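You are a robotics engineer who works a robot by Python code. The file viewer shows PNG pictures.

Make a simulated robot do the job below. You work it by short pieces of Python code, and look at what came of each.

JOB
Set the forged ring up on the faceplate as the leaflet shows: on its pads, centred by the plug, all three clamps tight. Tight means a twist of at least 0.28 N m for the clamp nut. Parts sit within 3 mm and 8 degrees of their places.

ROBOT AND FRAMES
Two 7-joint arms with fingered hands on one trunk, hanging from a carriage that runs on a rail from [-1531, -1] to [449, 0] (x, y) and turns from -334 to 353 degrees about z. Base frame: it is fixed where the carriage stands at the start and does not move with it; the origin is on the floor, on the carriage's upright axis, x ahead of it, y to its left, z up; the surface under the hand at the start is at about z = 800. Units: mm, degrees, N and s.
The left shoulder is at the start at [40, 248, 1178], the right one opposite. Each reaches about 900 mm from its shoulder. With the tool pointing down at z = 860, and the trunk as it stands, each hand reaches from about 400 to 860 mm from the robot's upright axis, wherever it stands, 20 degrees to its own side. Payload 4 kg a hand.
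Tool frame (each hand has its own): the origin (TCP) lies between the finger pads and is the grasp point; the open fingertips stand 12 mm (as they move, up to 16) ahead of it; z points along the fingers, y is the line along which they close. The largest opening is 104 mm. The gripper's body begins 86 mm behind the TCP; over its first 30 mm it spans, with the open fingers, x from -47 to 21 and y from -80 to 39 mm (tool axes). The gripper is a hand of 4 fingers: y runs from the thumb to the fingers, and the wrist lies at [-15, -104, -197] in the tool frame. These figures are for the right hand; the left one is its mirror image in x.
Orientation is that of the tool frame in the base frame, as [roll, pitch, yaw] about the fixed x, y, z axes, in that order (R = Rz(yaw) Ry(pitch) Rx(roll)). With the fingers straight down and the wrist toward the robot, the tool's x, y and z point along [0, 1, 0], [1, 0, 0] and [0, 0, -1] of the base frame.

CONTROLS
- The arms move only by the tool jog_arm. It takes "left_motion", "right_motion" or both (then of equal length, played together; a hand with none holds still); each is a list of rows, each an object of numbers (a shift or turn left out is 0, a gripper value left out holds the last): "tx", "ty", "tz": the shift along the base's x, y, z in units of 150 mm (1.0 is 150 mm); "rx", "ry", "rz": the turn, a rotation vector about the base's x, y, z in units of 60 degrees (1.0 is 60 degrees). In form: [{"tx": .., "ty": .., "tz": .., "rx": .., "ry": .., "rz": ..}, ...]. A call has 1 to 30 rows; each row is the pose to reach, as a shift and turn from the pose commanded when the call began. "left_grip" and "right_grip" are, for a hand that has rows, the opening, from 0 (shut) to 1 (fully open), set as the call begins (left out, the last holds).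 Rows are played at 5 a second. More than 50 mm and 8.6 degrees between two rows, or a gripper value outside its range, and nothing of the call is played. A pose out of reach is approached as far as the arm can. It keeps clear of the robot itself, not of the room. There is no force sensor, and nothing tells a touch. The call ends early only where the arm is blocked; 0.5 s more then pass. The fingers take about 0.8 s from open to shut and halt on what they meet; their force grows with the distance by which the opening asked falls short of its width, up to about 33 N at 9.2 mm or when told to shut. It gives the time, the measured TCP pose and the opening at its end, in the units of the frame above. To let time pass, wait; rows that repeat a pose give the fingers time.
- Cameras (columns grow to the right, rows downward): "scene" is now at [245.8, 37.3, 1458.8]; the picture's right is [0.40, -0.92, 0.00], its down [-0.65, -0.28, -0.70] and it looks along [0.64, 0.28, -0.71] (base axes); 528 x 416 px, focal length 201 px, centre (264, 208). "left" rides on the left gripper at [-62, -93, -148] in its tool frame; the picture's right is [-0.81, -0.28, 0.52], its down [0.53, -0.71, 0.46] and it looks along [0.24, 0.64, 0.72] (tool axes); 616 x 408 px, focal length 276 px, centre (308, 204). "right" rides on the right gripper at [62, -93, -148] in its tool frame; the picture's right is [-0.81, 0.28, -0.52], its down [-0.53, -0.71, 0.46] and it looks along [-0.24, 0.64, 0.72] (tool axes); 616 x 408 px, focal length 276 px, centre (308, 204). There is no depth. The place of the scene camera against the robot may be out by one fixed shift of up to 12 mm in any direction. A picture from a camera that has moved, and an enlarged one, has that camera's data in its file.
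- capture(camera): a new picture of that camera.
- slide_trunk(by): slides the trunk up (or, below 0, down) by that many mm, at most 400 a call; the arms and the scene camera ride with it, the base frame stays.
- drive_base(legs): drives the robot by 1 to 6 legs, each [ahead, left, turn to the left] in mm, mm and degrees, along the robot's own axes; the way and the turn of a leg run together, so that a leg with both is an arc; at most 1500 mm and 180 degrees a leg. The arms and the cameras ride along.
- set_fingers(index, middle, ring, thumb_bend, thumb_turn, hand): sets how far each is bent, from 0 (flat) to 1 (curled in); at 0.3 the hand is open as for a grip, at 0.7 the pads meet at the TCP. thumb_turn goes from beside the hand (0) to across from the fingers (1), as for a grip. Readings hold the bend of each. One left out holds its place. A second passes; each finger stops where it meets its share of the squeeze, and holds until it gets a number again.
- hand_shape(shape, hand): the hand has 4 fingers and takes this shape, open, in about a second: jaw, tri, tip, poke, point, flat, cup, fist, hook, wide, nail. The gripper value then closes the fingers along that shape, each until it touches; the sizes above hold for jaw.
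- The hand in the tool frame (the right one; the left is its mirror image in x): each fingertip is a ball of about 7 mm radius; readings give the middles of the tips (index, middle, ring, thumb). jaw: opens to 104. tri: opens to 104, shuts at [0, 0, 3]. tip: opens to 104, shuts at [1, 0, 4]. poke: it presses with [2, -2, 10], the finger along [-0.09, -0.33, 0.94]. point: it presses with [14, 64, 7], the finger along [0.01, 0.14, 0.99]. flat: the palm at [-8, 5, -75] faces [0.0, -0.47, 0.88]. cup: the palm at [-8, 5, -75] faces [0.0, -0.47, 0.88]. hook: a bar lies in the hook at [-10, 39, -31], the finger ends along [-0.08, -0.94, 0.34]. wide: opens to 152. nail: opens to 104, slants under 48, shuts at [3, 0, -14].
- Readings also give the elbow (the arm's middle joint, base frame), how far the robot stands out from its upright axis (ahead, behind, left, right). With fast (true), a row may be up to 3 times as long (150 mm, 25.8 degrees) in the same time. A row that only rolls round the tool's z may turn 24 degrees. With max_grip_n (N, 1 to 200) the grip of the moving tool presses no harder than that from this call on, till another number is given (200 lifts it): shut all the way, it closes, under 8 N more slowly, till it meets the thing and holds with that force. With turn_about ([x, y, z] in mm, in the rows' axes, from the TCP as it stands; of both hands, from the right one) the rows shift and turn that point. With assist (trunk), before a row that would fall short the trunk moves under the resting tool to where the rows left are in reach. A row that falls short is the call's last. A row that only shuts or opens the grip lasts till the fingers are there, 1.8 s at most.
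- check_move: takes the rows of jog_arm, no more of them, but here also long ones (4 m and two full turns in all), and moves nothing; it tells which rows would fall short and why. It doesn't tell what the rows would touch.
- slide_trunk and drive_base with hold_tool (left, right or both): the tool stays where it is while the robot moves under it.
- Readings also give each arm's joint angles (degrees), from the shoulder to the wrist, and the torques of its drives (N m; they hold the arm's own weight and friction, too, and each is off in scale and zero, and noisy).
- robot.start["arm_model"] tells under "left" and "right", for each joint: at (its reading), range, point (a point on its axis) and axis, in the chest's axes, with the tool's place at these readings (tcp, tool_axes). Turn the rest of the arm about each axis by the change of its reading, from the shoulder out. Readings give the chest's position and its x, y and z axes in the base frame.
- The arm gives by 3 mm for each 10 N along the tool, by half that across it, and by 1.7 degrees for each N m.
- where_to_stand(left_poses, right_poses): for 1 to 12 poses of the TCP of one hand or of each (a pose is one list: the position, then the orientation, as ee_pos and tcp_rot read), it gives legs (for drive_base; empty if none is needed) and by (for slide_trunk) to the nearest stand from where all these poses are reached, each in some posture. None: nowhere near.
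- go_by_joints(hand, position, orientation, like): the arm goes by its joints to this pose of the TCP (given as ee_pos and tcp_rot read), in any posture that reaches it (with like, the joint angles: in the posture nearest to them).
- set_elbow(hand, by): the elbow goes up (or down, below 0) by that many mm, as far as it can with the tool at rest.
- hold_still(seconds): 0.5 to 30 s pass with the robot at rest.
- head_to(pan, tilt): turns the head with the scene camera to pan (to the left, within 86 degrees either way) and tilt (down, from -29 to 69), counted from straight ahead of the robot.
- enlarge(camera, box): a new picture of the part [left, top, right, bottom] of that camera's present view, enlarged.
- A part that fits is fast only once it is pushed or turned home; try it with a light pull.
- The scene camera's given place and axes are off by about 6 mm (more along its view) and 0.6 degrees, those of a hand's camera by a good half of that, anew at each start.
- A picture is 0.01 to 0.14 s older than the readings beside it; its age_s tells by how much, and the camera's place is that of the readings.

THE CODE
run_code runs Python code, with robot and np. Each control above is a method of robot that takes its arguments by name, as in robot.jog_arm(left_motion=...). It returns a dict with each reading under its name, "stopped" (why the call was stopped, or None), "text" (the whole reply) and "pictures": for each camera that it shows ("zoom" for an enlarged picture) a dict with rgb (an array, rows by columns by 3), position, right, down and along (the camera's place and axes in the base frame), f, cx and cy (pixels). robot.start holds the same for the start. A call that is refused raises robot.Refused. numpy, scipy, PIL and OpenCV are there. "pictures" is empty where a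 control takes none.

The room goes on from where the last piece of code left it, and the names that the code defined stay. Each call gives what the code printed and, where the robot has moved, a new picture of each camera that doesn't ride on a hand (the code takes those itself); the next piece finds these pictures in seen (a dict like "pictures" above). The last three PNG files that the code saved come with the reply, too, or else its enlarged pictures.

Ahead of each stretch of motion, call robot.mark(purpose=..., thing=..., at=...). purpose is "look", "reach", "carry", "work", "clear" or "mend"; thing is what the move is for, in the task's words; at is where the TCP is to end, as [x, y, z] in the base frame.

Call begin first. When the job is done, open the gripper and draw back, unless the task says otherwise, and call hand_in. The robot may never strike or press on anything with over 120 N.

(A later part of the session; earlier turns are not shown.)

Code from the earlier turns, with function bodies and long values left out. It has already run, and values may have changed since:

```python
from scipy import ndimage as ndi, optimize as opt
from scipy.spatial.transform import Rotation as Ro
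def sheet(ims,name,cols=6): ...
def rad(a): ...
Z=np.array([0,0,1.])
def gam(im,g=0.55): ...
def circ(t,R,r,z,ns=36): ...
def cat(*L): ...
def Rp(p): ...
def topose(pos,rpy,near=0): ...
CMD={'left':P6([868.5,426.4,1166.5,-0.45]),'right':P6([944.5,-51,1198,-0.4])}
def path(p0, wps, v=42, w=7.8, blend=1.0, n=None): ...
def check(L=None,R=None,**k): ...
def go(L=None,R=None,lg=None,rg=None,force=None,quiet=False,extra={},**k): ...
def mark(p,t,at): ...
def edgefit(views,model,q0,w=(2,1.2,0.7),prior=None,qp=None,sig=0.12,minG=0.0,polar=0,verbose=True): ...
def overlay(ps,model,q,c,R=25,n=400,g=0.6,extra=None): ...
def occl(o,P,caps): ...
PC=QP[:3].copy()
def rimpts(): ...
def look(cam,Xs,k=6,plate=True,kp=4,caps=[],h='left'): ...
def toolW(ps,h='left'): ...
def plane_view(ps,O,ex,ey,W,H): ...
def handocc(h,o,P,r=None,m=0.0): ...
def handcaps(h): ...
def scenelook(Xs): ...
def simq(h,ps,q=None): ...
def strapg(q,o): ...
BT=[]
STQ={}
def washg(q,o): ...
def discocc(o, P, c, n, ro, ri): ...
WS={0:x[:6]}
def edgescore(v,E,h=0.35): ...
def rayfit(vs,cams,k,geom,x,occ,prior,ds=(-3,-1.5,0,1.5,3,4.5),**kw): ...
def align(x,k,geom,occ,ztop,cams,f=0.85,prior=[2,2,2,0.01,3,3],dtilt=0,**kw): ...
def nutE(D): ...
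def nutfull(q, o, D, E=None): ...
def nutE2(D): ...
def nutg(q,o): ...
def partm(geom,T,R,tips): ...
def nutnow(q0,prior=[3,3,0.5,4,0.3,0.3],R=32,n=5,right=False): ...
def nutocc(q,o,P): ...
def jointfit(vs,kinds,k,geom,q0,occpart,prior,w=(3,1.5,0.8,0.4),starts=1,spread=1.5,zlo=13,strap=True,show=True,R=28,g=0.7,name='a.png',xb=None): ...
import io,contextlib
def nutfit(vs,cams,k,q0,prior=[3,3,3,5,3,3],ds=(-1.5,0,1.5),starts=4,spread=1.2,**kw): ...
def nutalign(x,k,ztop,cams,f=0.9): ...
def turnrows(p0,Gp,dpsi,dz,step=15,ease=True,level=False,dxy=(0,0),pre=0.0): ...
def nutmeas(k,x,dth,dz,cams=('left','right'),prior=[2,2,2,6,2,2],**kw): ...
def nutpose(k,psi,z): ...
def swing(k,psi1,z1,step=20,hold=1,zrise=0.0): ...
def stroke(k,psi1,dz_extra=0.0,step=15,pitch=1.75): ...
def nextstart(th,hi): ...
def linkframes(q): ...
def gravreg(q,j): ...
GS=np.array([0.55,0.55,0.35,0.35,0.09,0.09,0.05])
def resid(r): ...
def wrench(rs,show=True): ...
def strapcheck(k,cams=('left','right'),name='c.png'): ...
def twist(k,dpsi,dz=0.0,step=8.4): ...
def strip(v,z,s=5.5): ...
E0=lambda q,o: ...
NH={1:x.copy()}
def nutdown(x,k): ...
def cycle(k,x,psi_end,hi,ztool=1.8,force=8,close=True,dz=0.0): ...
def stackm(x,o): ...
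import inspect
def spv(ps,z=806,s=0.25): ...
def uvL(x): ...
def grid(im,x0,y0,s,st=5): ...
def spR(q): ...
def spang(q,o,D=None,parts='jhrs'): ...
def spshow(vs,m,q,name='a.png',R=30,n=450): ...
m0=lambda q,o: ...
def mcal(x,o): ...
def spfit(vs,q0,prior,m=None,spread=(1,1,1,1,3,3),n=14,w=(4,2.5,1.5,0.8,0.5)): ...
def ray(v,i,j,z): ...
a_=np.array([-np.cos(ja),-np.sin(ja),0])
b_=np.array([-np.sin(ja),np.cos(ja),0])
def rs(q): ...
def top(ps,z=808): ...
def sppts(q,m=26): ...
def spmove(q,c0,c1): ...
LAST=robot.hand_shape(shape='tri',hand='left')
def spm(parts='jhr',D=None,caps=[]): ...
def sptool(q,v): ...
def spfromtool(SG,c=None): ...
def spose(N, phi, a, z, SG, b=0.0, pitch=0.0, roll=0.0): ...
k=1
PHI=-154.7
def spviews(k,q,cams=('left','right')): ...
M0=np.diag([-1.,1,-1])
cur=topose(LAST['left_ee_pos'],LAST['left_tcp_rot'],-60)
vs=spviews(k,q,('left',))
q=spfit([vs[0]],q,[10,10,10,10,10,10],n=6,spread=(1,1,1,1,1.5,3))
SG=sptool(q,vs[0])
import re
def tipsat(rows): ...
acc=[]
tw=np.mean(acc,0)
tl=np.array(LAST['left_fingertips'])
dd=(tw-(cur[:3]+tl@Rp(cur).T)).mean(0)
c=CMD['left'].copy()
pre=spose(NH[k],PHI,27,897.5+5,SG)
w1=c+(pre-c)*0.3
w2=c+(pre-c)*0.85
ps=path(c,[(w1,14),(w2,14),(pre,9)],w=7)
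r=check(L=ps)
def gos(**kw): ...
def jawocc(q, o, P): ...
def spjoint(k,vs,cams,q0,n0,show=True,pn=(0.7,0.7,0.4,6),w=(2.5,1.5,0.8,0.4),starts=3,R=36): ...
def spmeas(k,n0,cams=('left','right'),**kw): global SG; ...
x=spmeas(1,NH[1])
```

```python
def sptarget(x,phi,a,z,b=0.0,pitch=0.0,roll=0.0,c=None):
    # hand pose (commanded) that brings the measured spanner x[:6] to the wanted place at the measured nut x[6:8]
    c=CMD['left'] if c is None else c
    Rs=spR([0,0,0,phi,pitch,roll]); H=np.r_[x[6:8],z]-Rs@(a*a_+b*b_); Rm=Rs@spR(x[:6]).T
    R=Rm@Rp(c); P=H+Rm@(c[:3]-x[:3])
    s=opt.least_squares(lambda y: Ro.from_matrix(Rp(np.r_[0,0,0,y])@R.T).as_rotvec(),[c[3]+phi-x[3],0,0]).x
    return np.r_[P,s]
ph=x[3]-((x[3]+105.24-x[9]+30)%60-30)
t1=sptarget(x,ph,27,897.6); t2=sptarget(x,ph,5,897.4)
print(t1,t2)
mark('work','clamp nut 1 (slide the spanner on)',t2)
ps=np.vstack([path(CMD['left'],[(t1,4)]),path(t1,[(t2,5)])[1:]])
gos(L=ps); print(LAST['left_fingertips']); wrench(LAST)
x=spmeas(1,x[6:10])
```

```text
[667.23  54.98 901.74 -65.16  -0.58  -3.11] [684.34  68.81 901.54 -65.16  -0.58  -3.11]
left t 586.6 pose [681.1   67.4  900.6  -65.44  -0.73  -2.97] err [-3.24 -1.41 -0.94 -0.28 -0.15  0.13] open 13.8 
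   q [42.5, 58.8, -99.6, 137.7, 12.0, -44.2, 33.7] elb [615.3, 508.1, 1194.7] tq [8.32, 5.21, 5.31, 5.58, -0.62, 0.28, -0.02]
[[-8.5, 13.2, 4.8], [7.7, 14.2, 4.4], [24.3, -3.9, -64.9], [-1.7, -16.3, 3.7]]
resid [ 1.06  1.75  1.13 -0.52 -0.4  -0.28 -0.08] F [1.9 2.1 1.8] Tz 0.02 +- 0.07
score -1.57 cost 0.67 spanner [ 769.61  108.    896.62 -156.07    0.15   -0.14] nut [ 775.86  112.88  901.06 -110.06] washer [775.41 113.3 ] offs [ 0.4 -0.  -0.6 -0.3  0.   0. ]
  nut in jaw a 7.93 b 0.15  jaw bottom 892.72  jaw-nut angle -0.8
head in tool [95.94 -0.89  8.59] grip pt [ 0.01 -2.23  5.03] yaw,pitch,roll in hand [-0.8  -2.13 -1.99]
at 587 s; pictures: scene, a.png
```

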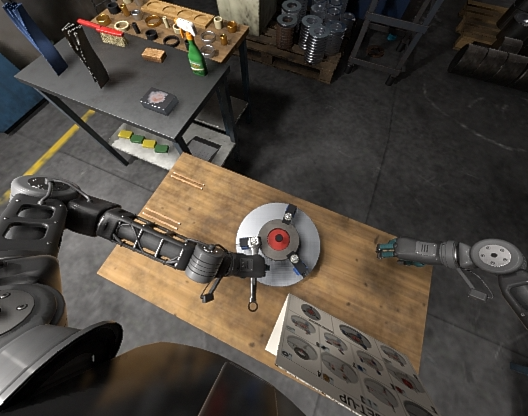

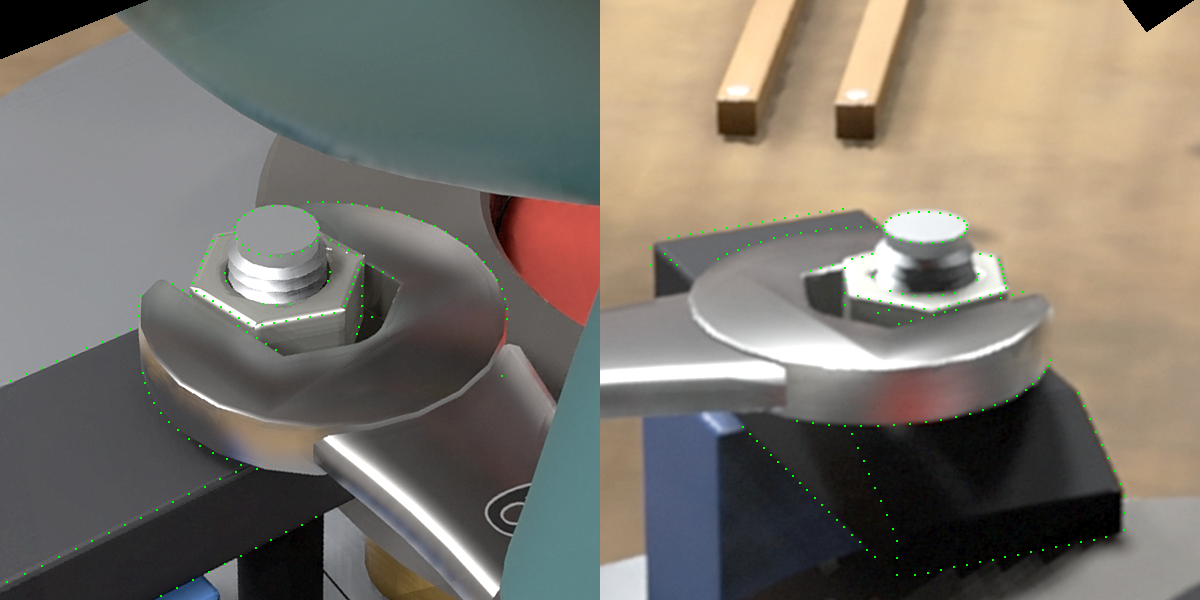

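```python
def sprot(c,C,dpsi,dr=0.0,dz=0.0,phi=None):
    a=np.radians(dpsi); R2=np.array([[np.cos(a),-np.sin(a)],[np.sin(a),np.cos(a)]])
    p=c.copy(); v=c[:2]-C
    if dr: v=v-dr*rad(c[3]-90+195.24)[:2]
    p[:2]=C+R2@v; p[3]+=dpsi; p[4:]=R2@c[4:]; p[2]+=dz; return p
def spswing(C,dpsi,step=5,dr=0.0,dz=0.0):
    c=CMD['left'].copy(); n=int(np.ceil(abs(dpsi)/step))+1; w=np.ones(n); w[0]=w[-1]=0.5; fs=np.cumsum(w)/w.sum()
    return np.array([sprot(c,C,dpsi*f,dr*f,dz*f) for f in fs])
def torque(rs,N,show=True):
    w=wrench(rs,show=False); r=rs[-1] if isinstance(rs,list) else rs
    d=(np.array(r['left_ee_pos'])[:2]-N[:2])/1000; L=np.linalg.norm(d); u=d/L; tg=np.array([u[1],-u[0]])
    Ft=w[:2]@tg
    print('F tang(cw) %.1f  out %.1f  up %.1f  Tz %.2f  ->  F*L %.2f N m'%(Ft,w[:2]@u,w[2],w[5],Ft*L)); return Ft*L
X={1:[x.copy()]}
T_,R_=toolW(spmeas.vs[0]); nt=R_.T@(x[6:9]+x[12:15]-T_); print('nut in tool',nt)
Cc=(CMD['left'][:3]+Rp(CMD['left'])@nt)[:2]-2.5*rad(x[3]+195.24)[:2]; print(Cc,x[6:8])
mark('work','clamp nut 1 (tighten with the spanner)',sprot(CMD['left'],Cc,-24))
ps=spswing(Cc,-24,dr=1.5); check(L=ps)
gos(L=ps); print(LAST['left_fingertips']); wrench(LAST); torque(LAST,x[6:8])
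n0=x[6:10].copy(); n0[3]-=20
x=spmeas(1,n0); X[1].append(x.copy())
```

```text
nut in tool [103.82  -2.56   4.4 ]
[775.65 113.15] [775.86 112.88]
{'left': 6} every row is in reach
left fingertips at the last pose, as now bent (base frame): [[665.0, 96.0, 897.0], [681.0, 95.0, 898.0], [695.0, 116.0, 967.0], [672.0, 125.0, 898.0]]
left t 588.1 pose [674.3  106.2  903.1  -88.95  -1.95  -2.74] err [ 1.54 -3.16  1.56  0.21 -0.15 -0.14] open 13.2 
   q [63.5, 65.0, -116.6, 135.7, 43.9, -27.4, -6.5] elb [623.5, 529.5, 1259.0] tq [8.21, 4.63, 3.46, 4.25, 0.25, -0.55, -0.04]
[[-9.4, 13.7, 5.0], [9.0, 14.5, 4.0], [24.3, -3.9, -64.9], [-0.2, -14.4, 2.3]]
resid [ 0.42  1.97 -0.96 -0.76  0.17 -1.24 -0.1 ] F [-1.8  7.8  3.5] Tz -0.11 +- 0.08
F tang(cw) 7.9  out 1.2  up 3.5  Tz -0.11  ->  F*L 0.81 N m
score -1.44 cost 0.85 spanner [ 769.13  110.94  896.85 -179.5    -0.64   -1.04] nut [ 775.94  112.55  901.24 -132.14] washer [775.41 113.3 ] offs [ 0.5 -0.1 -0.6 -0.4  0.   0.1]
  nut in jaw a 6.97 b 0.20  jaw bottom 892.95  jaw-nut angle -2.1
head in tool [96.09 -2.96  9.7 ] grip pt [ 0.25 -3.85  4.19] yaw,pitch,roll in hand [-0.54 -3.29 -3.3 ]
at 588 s; pictures: scene, a.png
```

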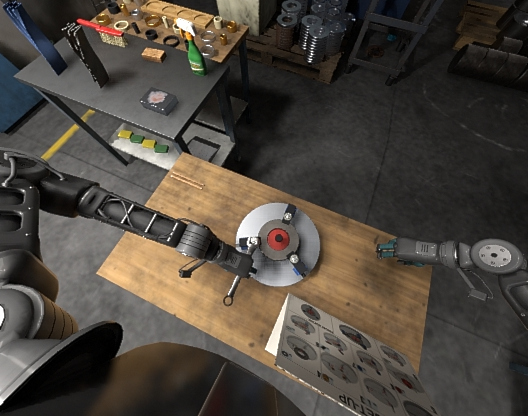

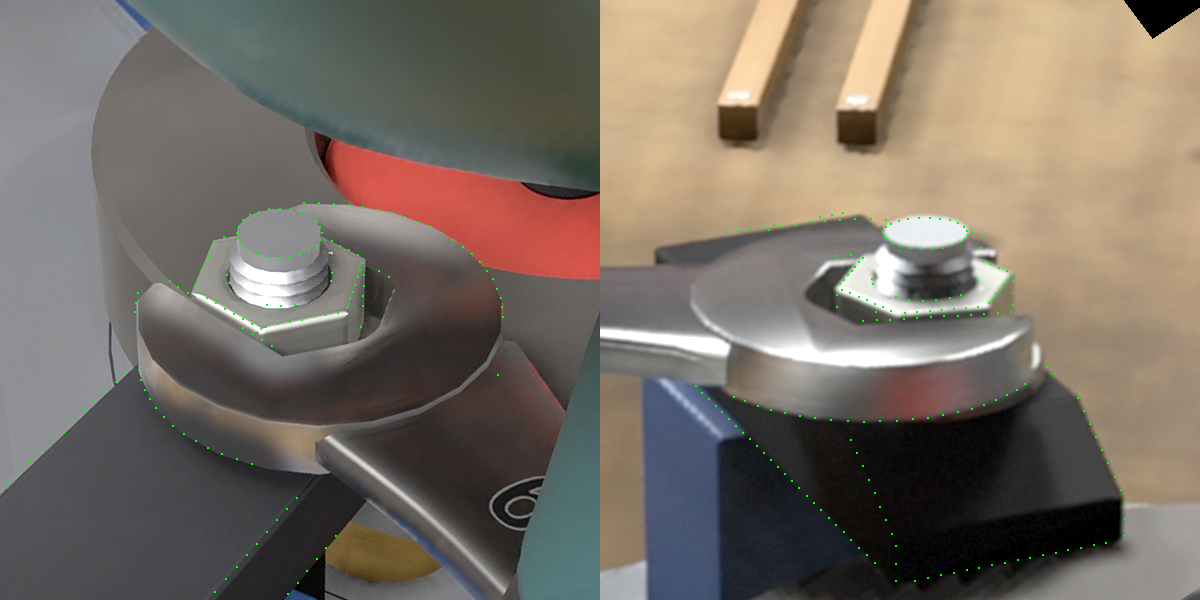

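```python
rs=[LAST]
for i in range(2):
    LAST=robot.hold_still(seconds=0.5); rs.append(LAST); wrench(LAST)
wrench(rs); torque(rs,x[6:8]); print(LAST['left_fingertips'],LAST['left_ee_pos'],CMD['left'])
F,pts,axs,P=linkframes(LAST['left_joint angles']); J=np.c_[np.cross(axs,P-pts),axs]; print(J.round(2)); print(GS)
x=spmeas(1,x[6:10],starts=4)
q=spfit([spmeas.vs[0]],x[:6]+np.r_[x[12:15],0,0,0],[10]*6,n=8,spread=(1,1,1,1,1.5,3)); sptool(q,spmeas.vs[0])
spshow(spmeas.vs,spm(),q,'b.png')
```

```text
resid [ 0.39  1.73 -0.71 -0.94  0.08 -1.12 -0.06] F [-1.1  6.7  2.5] Tz -0.04 +- 0.08
resid [ 0.14  2.05 -1.07 -0.46 -0.02 -1.14 -0.07] F [-1.5  7.1  3. ] Tz -0.09 +- 0.08
resid [ 0.31  1.92 -0.91 -0.72  0.08 -1.17 -0.07] F [-1.4  7.3  3.1] Tz -0.08 +- 0.07
F tang(cw) 7.4  out 1.0  up 3.1  Tz -0.08  ->  F*L 0.75 N m
[[-9.4, 13.7, 5.0], [9.0, 14.5, 4.0], [24.3, -3.9, -64.9], [-0.2, -14.4, 2.3]] [674.3, 106.2, 903.1] [672.76 109.36 901.54 -89.16  -1.79  -2.6 ]
[[ 0.44  0.    0.19  0.   -1.    0.  ]
 [ 0.12  0.37 -0.06  0.45  0.    0.89]
 [ 0.42 -0.13  0.22 -0.38 -0.91  0.19]
 [-0.33 -0.3   0.31 -0.76  0.19 -0.62]
 [-0.13 -0.02  0.01 -0.1   0.91  0.4 ]
 [ 0.03 -0.19  0.11 -0.99 -0.12  0.03]
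 [-0.04 -0.01  0.01 -0.05  0.63  0.78]]
[0.55 0.55 0.35 0.35 0.09 0.09 0.05]
score -1.75 cost 0.62 spanner [ 769.03  110.88  896.8  -178.12   -0.26   -0.72] nut [ 775.94  112.44  901.25 -132.52] washer [775.41 113.3 ] offs [ 0.6 -0.1 -0.7 -0.5  0.   0.1]
  nut in jaw a 7.06 b 0.49  jaw bottom 892.90  jaw-nut angle -0.4
head in tool [96.16 -2.77  9.68] grip pt [ 0.28 -1.44  5.02] yaw,pitch,roll in hand [ 0.79 -2.78 -2.98]
score 2.71 cost 0.88 [ 769.65  110.7   896.05 -178.15   -0.27   -0.79] [0.08 0.11 0.12 0.07 0.09 0.22]
score 2.71 cost 0.88 [ 769.65  110.7   896.05 -178.15   -0.27   -0.79] [0.08 0.11 0.12 0.07 0.09 0.22]
score 2.71 cost 0.88 [ 769.65  110.7   896.05 -178.15   -0.27   -0.79] [0.08 0.11 0.12 0.07 0.09 0.22]
head in tool [96.16 -2.67  9.73] grip pt [ 0.28 -1.39  5.04] yaw,pitch,roll in hand [ 0.76 -2.8  -3.06]
at 589 s; pictures: scene, a.png, b.png
```

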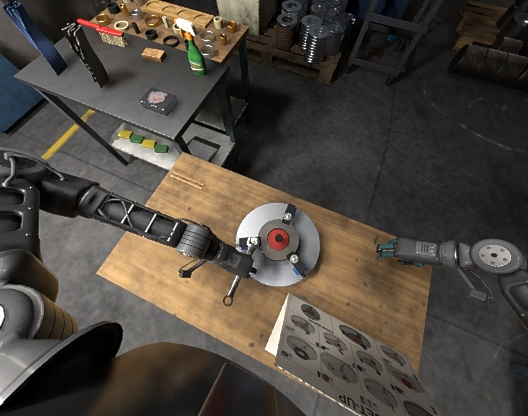

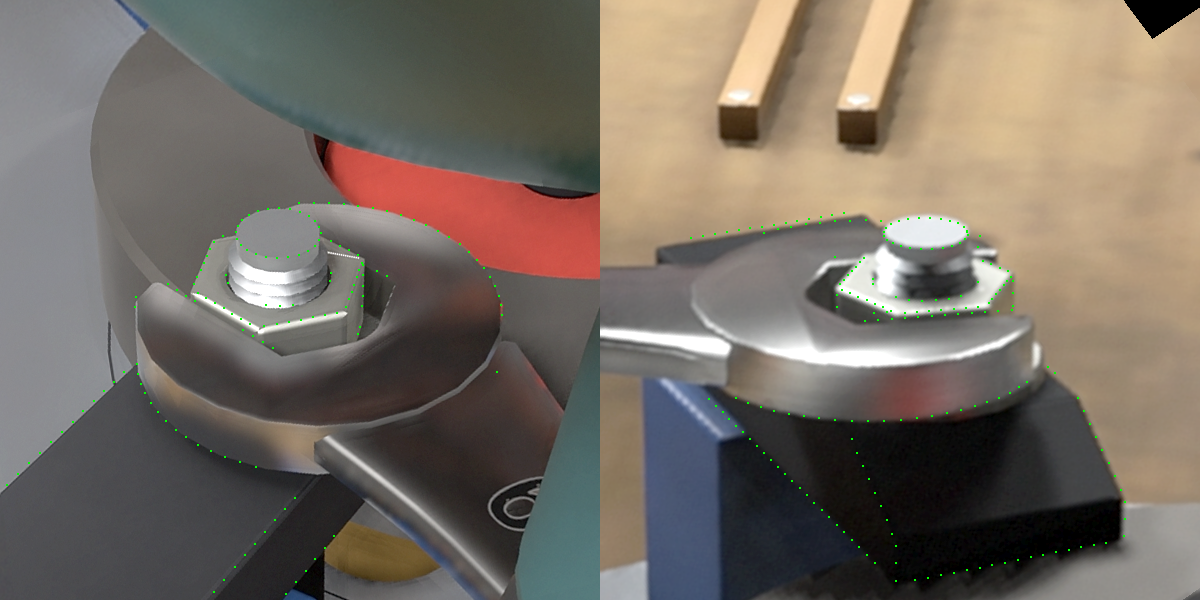

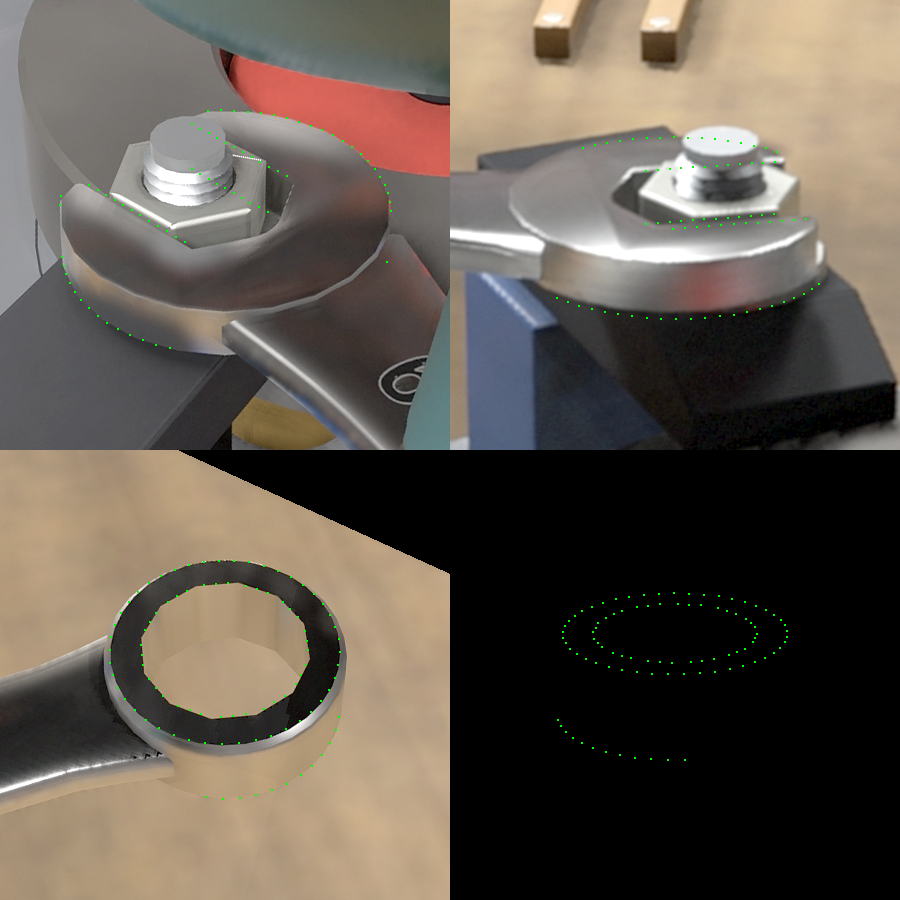

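```python
X[1].append(x.copy()); NH[1][:4]=x[6:10]; TQ={1:0.75}
c=CMD['left'].copy()
u=sprot(c,Cc,+2.2); u[2]+=0.5
out=u.copy(); out[:2]-=24*rad(x[3]+195.24)[:2]; out[2]+=1.5
mark('clear','clamp nut 1 (slide the spanner off)',out)
ps=np.vstack([[(c+u)/2,u],path(u,[(out,6)])]); check(L=ps)
gos(L=ps); print(LAST['left_fingertips']); wrench(LAST)
x=spmeas(1,x[6:10])
```

```text
{'left': 9} every row is in reach
left fingertips at the last pose, as now bent (base frame): [[641.0, 83.0, 899.0], [660.0, 83.0, 900.0], [672.0, 105.0, 969.0], [649.0, 113.0, 900.0]]
left t 591.1 pose [650.5   98.6  903.8  -86.94  -1.66  -2.59] err [0.46 0.25 0.26 0.02 0.03 0.08] open 12.6 
   q [57.1, 65.2, -113.4, 138.7, 33.8, -30.9, 2.1] elb [616.4, 530.7, 1244.2] tq [6.87, 3.25, 4.48, 6.28, -0.01, 0.75, 0.11]
[[-7.2, 13.5, 4.9], [8.3, 12.4, 2.7], [24.3, -3.9, -64.9], [0.8, -16.4, 3.2]]
resid [-0.16  0.09  0.51  0.73 -0.04  0.06  0.05] F [-0.   0.9  2.4] Tz 0.05 +- 0.08
score -1.53 cost 0.76 spanner [ 751.9   107.8   892.44 -175.86   -1.43    0.51] nut [ 775.52  113.73  901.37 -130.4 ] washer [775.84 113.19] offs [-3.   0.3  2.5 -0.1 -0.2 -0.3]
  nut in jaw a 24.00 b 2.27  jaw bottom 888.54  jaw-nut angle -0.2
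head in tool [98.74 -4.41 12.61] grip pt [ 2.97 -2.69  6.22] yaw,pitch,roll in hand [ 1.03 -3.82 -1.4 ]
at 591 s; pictures: scene, a.png
```

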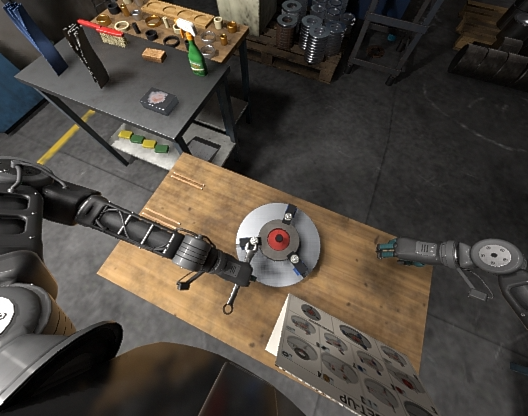

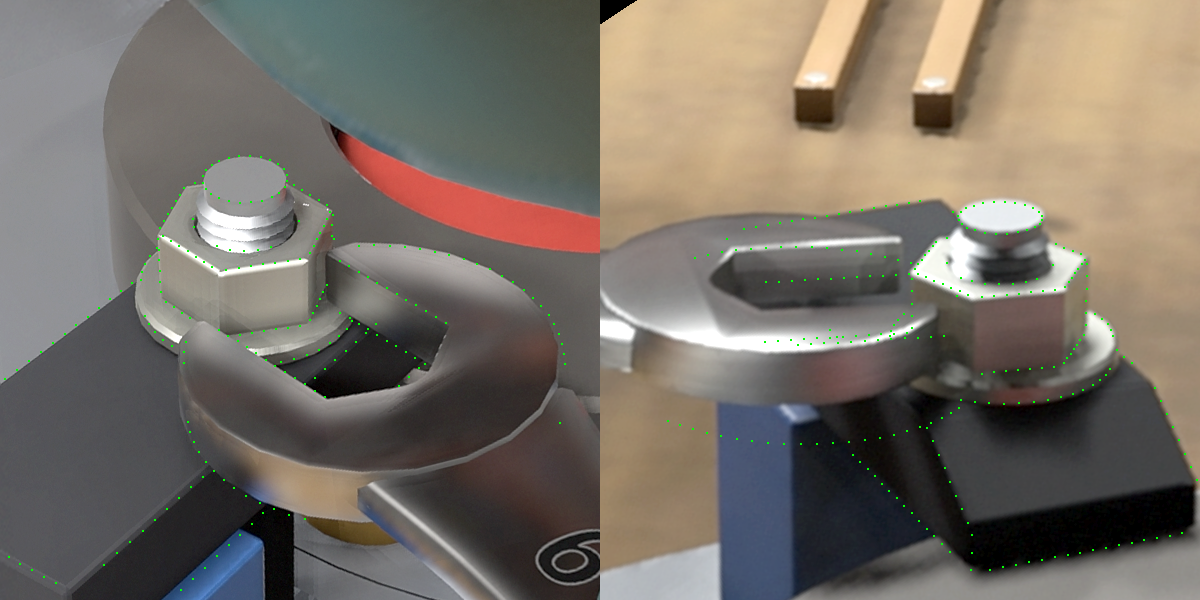

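```python
vs=spmeas.vs
q=spfit([vs[0]],x[:6]+np.r_[x[12:15],0,0,0],[10]*6,n=10,spread=(1,1,1,1,1.5,3)); SG=sptool(q,vs[0])
spshow(vs[:1],spm(),q,'b.png')
x=spjoint(1,vs,('left','right'),q+np.array([-0.5,0,0.7,0,0,0]),NH[1],starts=6,w=(1.5,0.8,0.4))
print(toolW(vs[0])[0])
```

```text
score 2.76 cost 0.73 [ 748.92  108.77  895.67 -175.73   -1.32    0.02] [0.07 0.09 0.11 0.06 0.09 0.21]
score 2.76 cost 0.73 [ 748.92  108.77  895.67 -175.73   -1.32    0.02] [0.07 0.09 0.11 0.06 0.09 0.21]
score 2.76 cost 0.73 [ 748.92  108.77  895.67 -175.73   -1.32    0.02] [0.07 0.09 0.11 0.06 0.09 0.21]
head in tool [98.85 -5.09 11.91] grip pt [ 3.07 -3.16  5.7 ] yaw,pitch,roll in hand [ 1.16 -3.71 -1.89]
score -1.67 cost 0.68 spanner [ 748.41  109.33  896.02 -175.71   -1.29    0.11] nut [ 775.8   113.02  901.29 -130.4 ] washer [775.53 112.7 ] offs [ 0.5 -0.5 -0.3 -0.2 -0.  -0.1]
  nut in jaw a 26.92 b 5.65  jaw bottom 892.12  jaw-nut angle -0.1
[650.08  98.47 903.55]
at 591 s; pictures: b.png, a.png
```

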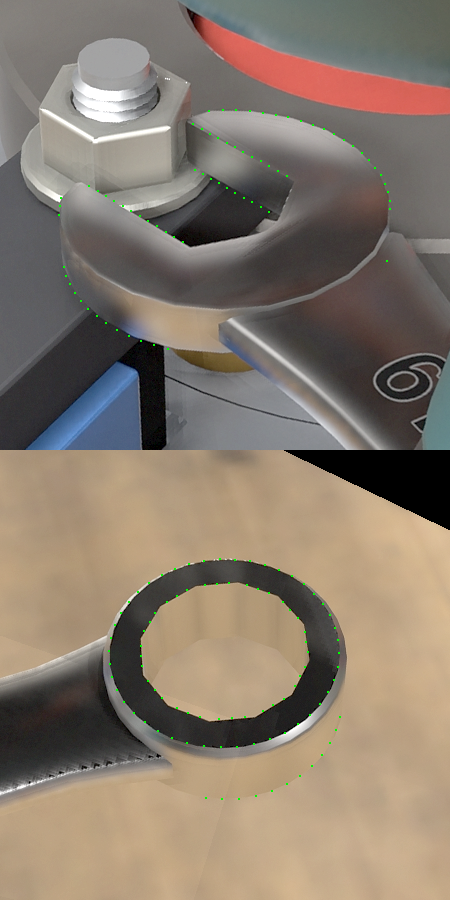

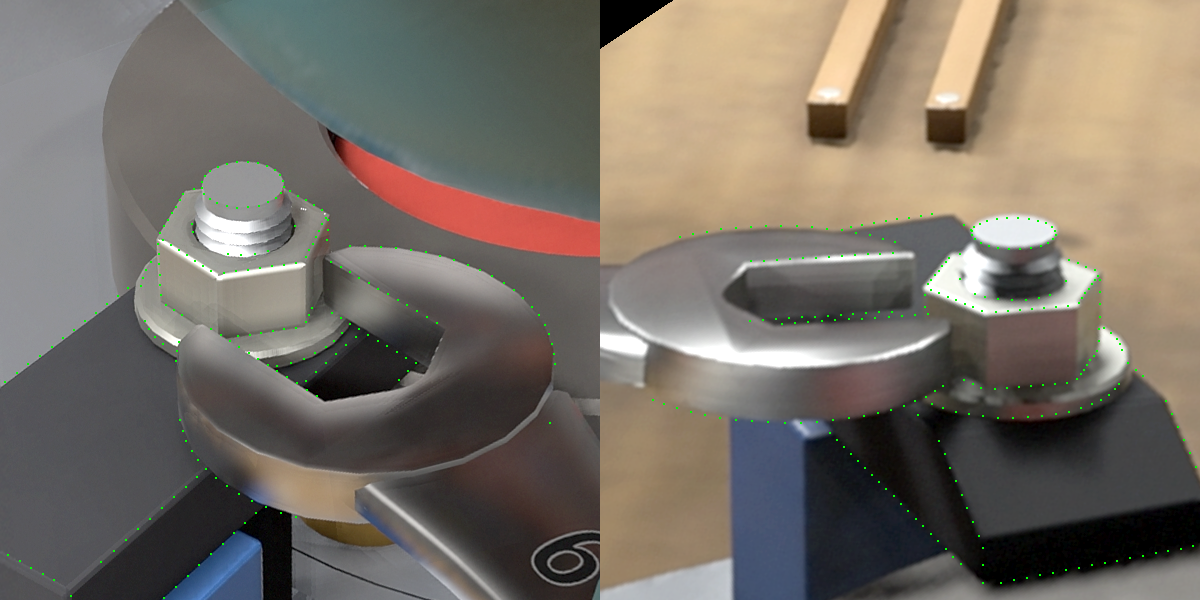

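```python
NH[1][:4]=x[6:10]; X[1].append(x.copy())
k=2; PHI=NH[2][3]-105.24+300; print(PHI)
c=CMD['left'].copy()
pre=spose(NH[k],PHI,28,897.5+5,SG); print(pre)
w1=c.copy(); w1[2]=931; w1[:2]+=[4,-2]
w2=np.r_[740,10,945,-40,0,0]; w2[4:]=(c[4:]+pre[4:])/2
w3=pre.copy(); w3[2]=940
ps=path(c,[(w1,14),(w2,36),(w3,36),(pre,14)],w=8)
def clearance(ps):
    for p in ps:
        q_=spfromtool(SG,p); pts=np.array([q_[:3]+spR(q_)[:,0]*u for u in range(-20,220,5)])
        dn=min(np.linalg.norm(pts[:,:2]-NH[j][:2],axis=1).min() for j in range(3))
        st=(pts[:,0]-(660-(pts[:,2]-800)*140/262))[pts[:,1]<-50]
        print(p.round(0),'d nut %.0f zmin %.0f stand %.0f'%(dn,pts[:,2].min()-6,st.min() if len(st) else 999))
clearance(ps)
r=check(L=ps)
sw=np.array([spose(NH[k],f,7,897.2,SG) for f in np.arange(PHI,PHI-105,-8)])
o=simq('left',np.vstack([ps,sw])); print(o[::2,:8].round(0))
```

```text
-22.058396493407827
[896.71 -76.91 908.08  66.85   3.15   2.73]
[651.  98. 907. -87.  -2.  -3.] d nut 7 zmin 893 stand 999
[652.  97. 917. -87.  -2.  -3.] d nut 6 zmin 903 stand 999
[657.  93. 928. -85.  -2.  -3.] d nut 4 zmin 913 stand 999
[668.  82. 933. -79.  -1.  -2.] d nut 6 zmin 918 stand 999
[682.  68. 936. -72.  -1.  -2.] d nut 8 zmin 919 stand 999
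[697.  54. 938. -64.  -1.  -1.] d nut 13 zmin 920 stand 999
[711.  39. 940. -56.  -1.  -1.] d nut 20 zmin 922 stand 999
[725.  25. 943. -48.  -0.  -0.] d nut 27 zmin 924 stand 56
[739.  12. 944. -40.  -0.  -0.] d nut 32 zmin 925 stand 82
[751.   4. 945. -32.   0.   0.] d nut 32 zmin 926 stand 107
[763.  -3. 944. -25.   0.   0.] d nut 30 zmin 926 stand 132
[774.  -9. 944. -17.   1.   1.] d nut 13 zmin 926 stand 157
[786. -15. 944.  -9.   1.   1.] d nut 4 zmin 926 stand 184
[797. -22. 943.  -1.   1.   1.] d nut 18 zmin 926 stand 208
[809. -28. 943.   7.   1.   1.] d nut 27 zmin 927 stand 223
[820. -34. 942.  15.   2.   1.] d nut 35 zmin 927 stand 235
[832. -41. 942.  22.   2.   2.] d nut 46 zmin 928 stand 246
[843. -47. 942.  30.   2.   2.] d nut 50 zmin 928 stand 256
[855. -54. 941.  38.   2.   2.] d nut 49 zmin 928 stand 262
[866. -60. 941.  46.   3.   2.] d nut 43 zmin 929 stand 266
[877. -66. 941.  54.   3.   2.] d nut 33 zmin 929 stand 264
[889. -72. 940.  61.   3.   3.] d nut 20 zmin 928 stand 255
[895. -76. 934.  66.   3.   3.] d nut 11 zmin 922 stand 239
[897. -77. 922.  67.   3.   3.] d nut 10 zmin 910 stand 229
[897. -77. 912.  67.   3.   3.] d nut 10 zmin 900 stand 223
[897. -77. 908.  67.   3.   3.] d nut 10 zmin 896 stand 221
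{'left': 26} every row is in reach
left fingertips at the last pose, as now bent (base frame): [[909.0, -68.0, 903.0], [893.0, -62.0, 906.0], [875.0, -75.0, 974.0], [889.0, -92.0, 905.0]]
[[  58.   65. -113.  139.   35.  -31.    1.    0.]
 [  59.   65. -112.  141.   36.  -34.    4.    0.]
 [  53.   60. -103.  141.   25.  -43.   25.    0.]
 [  48.   52.  -96.  139.   17.  -55.   44.    0.]
 [  44.   42.  -91.  135.   13.  -70.   58.    0.]
 [  42.   34.  -88.  131.    9.  -82.   69.    0.]
 [  40.   26.  -85.  124.    7.  -94.   79.    0.]
 [  38.   18.  -81.  116.    5. -104.   87.    0.]
 [  37.   10.  -78.  106.    3. -112.   95.    0.]
 [  54.    4.  -89.   94.   24. -115.  120.    0.]
 [  61.   -4.  -93.   80.   39. -115.  135.    0.]
 [  62.  -10.  -93.   66.   44. -115.  141.    0.]
 [  61.  -12.  -94.   62.   43. -112.  141.    0.]
 [  59.  -11.  -95.   66.   43. -114.  144.    0.]
 [  61.  -11. -100.   71.   40. -109.  136.    0.]
 [  63.  -11. -105.   78.   38. -105.  129.    0.]
 [  65.  -10. -109.   86.   35. -100.  123.    0.]
 [  68.   -8. -113.   95.   32.  -94.  117.    0.]
 [  71.   -6. -118.  103.   28.  -87.  111.    0.]
 [  75.   -3. -122.  111.   24.  -79.  105.    0.]]
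at 591 s; pictures: scene
```

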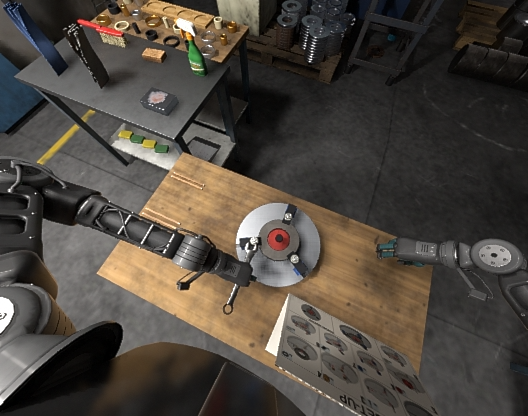

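```python
w1=c.copy(); w1[2]=930; w1[0]-=0.5
w3=pre.copy(); w3[2]=934
ps=path(c,[(w1,14),(w2,36),(w3,36),(pre,14)],w=8)
r=check(L=ps); assert 'every row is in reach' in r['text']
eng=np.array([spose(NH[k],PHI,a,897.2,SG) for a in(28,18,7)]+[spose(NH[k],f,7,897.2,SG) for f in np.arange(PHI-8,PHI-60,-16)])
r=check(L=np.vstack([ps[1::2],ps[-1:],eng])); assert 'every row is in reach' in r['text']
mark('carry','spanner (to clamp nut 2)',pre)
gos(L=ps); print(LAST['left_fingertips']); wrench(LAST)
x=spmeas(2,NH[2],starts=4)
```

```text
{'left': 25} every row is in reach
left fingertips at the last pose, as now bent (base frame): [[909.0, -68.0, 903.0], [893.0, -62.0, 906.0], [875.0, -75.0, 974.0], [889.0, -92.0, 905.0]]
{'left': 20} every row is in reach
left fingertips at the last pose, as now bent (base frame): [[817.0, -147.0, 898.0], [813.0, -131.0, 901.0], [792.0, -123.0, 969.0], [785.0, -144.0, 899.0]]
left t 596.6 pose [897.9  -78.4  909.1   66.93   3.33   2.71] err [ 1.19 -1.49  1.02  0.09  0.18 -0.01] open 0.0 
   q [58.9, -11.6, -92.5, 61.6, 40.2, -112.9, 140.3] elb [746.6, 150.0, 1181.6] tq [15.58, -5.54, 5.62, 3.07, -0.44, -0.49, -0.05]
[[-9.4, 4.7, 4.0], [9.8, 3.0, 3.7], [25.0, -3.5, -65.9], [1.1, -2.4, 2.0]]
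resid [-0.29 -0.07  0.11  0.11 -0.03  0.08 -0.11] F [ 0.1 -0.1 -0.1] Tz -0.13 +- 0.07
score -1.04 cost 0.96 spanner [805.03 -44.16 905.15 -22.68  -2.46   4.69] nut [ 775.33  -39.06  901.14 -217.59] washer [775.65 -39.1 ] offs [-0.9  0.5 -0.8  0.2 -0.  -0. ]
  nut in jaw a 30.31 b 1.06  jaw bottom 901.25  jaw-nut angle 0.1
head in tool [99.97 -7.92 10.03] grip pt [ 4.52 -7.13 -0.22] yaw,pitch,roll in hand [ 0.48 -6.13  2.65]
at 597 s; pictures: scene, a.png
```

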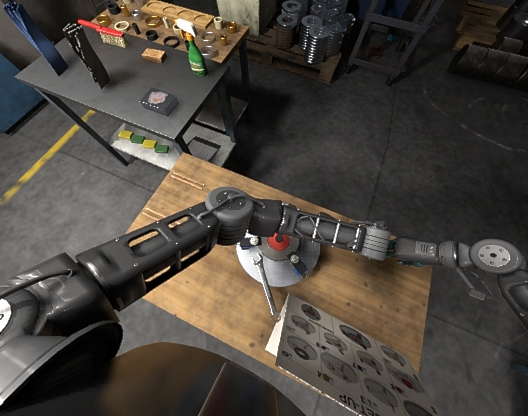

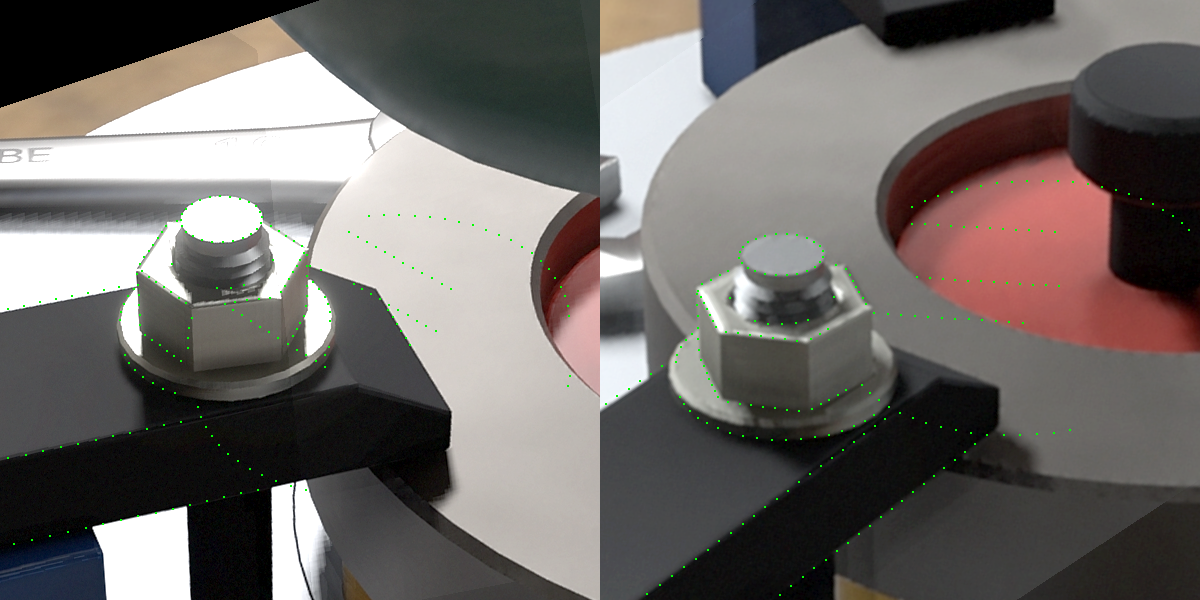

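```python
Xs5=np.array([[xx,yy,830] for yy in range(-120,180,30) for xx in range(560,860,30)],float)
vS=scenelook(Xs5); vR=look('right',Xs5,k=4,h='right',caps=handcaps('left')); vL=look('left',Xs5,k=3,kp=3)
s=0.4
def top2(ps,z=840): return grid(gam(plane_view(ps,[860,200,z],[0,-s,0],[-s,0,0],int(340/s),int(320/s)),0.8),860,200,s,10)
sheet([top2(vS),top2(vL)],'a.png',2)
sheet([gam(np.asarray(robot.capture(camera=cam)['pictures'][cam]['rgb'],np.uint8),0.8) for cam in('left','right')],'b.png',2)
```

```text
plate scene [819.74  36.48 835.4    0.18  -0.    -0.  ] cost 0.03 sd [0.21 0.21 0.86 0.1  0.15 0.15] n 47
plate right [818.23  36.26 836.63   0.17   0.15   0.02] cost 0.16 sd [0.19 0.46 0.42 0.07 0.07 0.08] n 250
plate left [818.76  35.71 835.7    0.24   0.09   0.06] cost 0.14 sd [0.11 0.17 0.26 0.11 0.12 0.09] n 130
at 597 s; pictures: a.png, b.png
```

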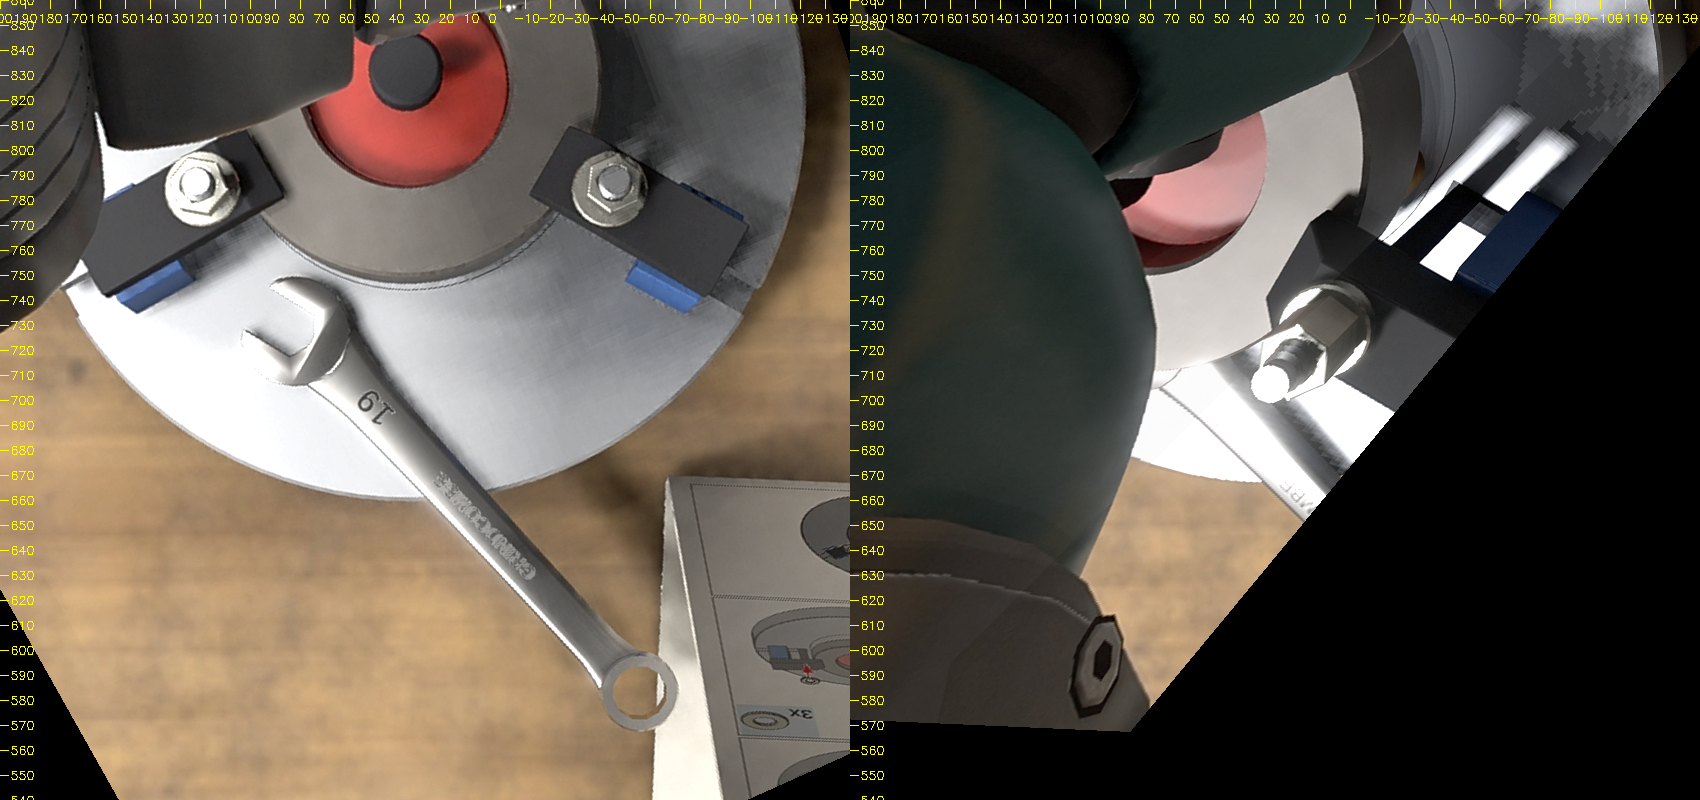

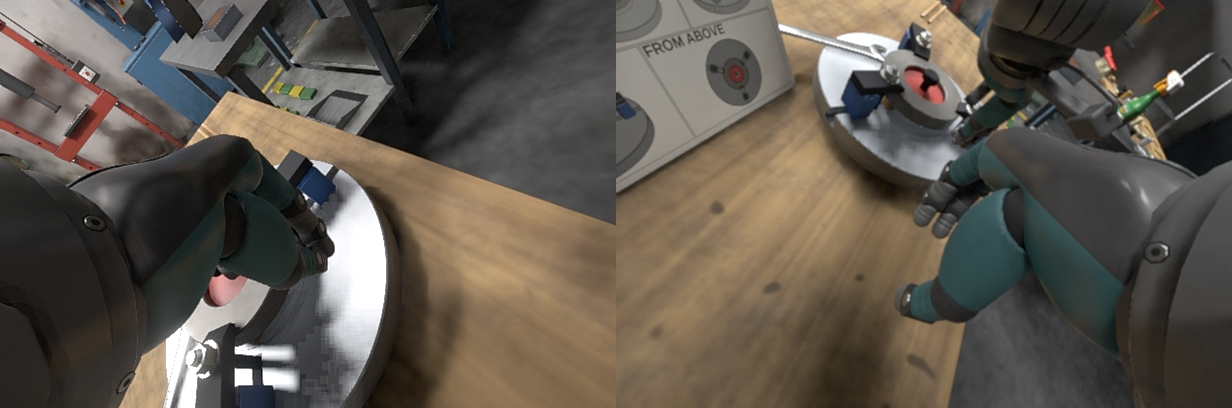

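```python
Xs6=np.array([[727+(583-727)*f+dx,80+(-55-80)*f+dy,zz] for f in np.linspace(-0.2,1.15,10) for dx in(-20,20) for dy in(-20,20) for zz in (820,880)])
vS=scenelook(Xs6); vR=look('right',Xs6,k=6,h='right',caps=handcaps('left')); vL=look('left',Xs6,k=5,kp=3)
sheet([overlay(vR,None,None,[690,45,845],R=75,n=750,g=0.9),overlay(vS,None,None,[585,-52,845],R=45,n=750,g=0.9)],'a.png',2)
print(vS[0]['position'],vR[0]['position'],vL[0]['position'])
```

```text
plate scene [819.72  36.52 835.44   0.2   -0.01   0.  ] cost 0.04 sd [0.21 0.21 0.86 0.1  0.15 0.15] n 47
plate right [818.26  36.36 836.59   0.14   0.18  -0.01] cost 0.3 sd [0.14 0.36 0.33 0.06 0.05 0.06] n 250
plate left [818.76  35.72 835.76   0.26   0.13   0.09] cost 0.33 sd [0.07 0.12 0.2  0.09 0.1  0.07] n 130
[ 651.49   21.7  1589.77] [ 826.68 -393.25 1110.67] [ 924.31 -194.6  1052.65]
at 597 s; pictures: a.png
```

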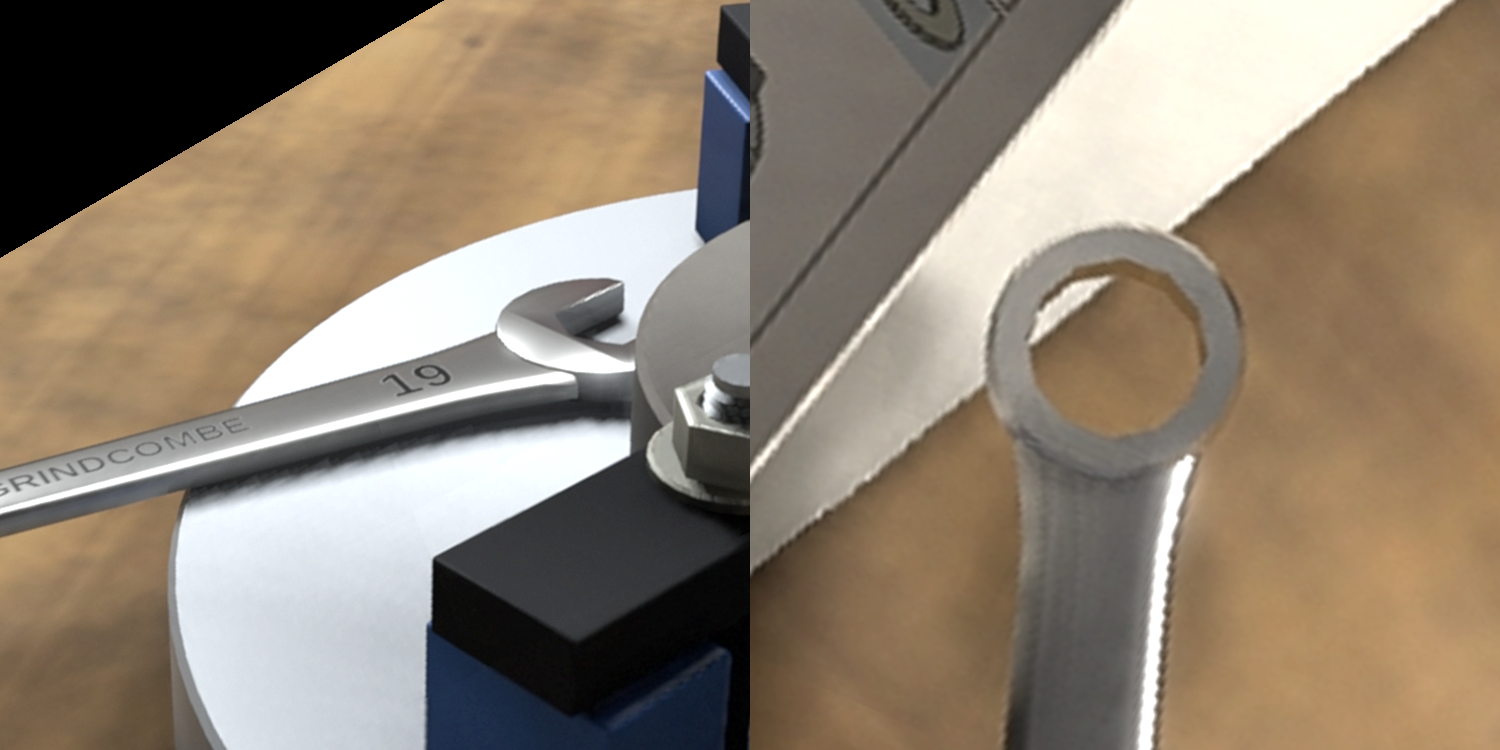

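```python
capsR=[(np.r_[PC[:2],850],np.r_[PC[:2],851],70),(NH[2][:3]-Z*15,NH[2][:3],20),([520,-75,1062],[660,-75,800],8)]
def mdrop(q,o):
    P,Tn,N,use=spang(q,o)
    u=(P-q[:3])@spR(q)[:,0]
    if o[2]<1300: use=use&(u<100)&occl(o,P,capsR)
    return P,Tn,N,use
q=spfit([vS,vR],np.array([727.5,81,845,-136.6,3,0]),[10]*6,m=mdrop,n=14,spread=(1,1,1,0.7,2,3))
QD=q.copy(); R=spR(q)
print('ring',q[:3]+R[:,0]*200.1)
for u in range(60,150,10):
    P=q[:3]+R[:,0]*u; print(u,P.round(1),'r',np.linalg.norm(P[:2]-PC[:2]).round(1))
spshow([vS,vR],mdrop,q)
print(np.linalg.norm(rimpts()[:,:2]-PC[:2],axis=1).max())
for j in range(3): strapcheck(j,('right','scene')) if False else None
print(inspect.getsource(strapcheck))
```

```text
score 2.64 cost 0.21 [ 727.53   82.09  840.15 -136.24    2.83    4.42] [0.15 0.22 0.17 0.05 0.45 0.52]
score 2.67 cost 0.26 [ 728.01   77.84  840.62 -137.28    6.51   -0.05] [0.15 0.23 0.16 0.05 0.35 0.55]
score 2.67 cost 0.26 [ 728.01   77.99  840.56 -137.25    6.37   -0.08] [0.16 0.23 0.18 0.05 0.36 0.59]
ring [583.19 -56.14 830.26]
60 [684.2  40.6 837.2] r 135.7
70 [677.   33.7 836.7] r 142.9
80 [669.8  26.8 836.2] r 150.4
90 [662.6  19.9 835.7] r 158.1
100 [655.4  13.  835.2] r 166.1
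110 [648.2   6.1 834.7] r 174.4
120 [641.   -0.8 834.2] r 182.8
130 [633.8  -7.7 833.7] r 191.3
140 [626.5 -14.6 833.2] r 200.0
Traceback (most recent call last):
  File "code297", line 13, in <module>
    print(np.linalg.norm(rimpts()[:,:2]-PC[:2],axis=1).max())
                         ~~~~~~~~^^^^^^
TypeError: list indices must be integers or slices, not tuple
at 597 s; pictures: a.png
```

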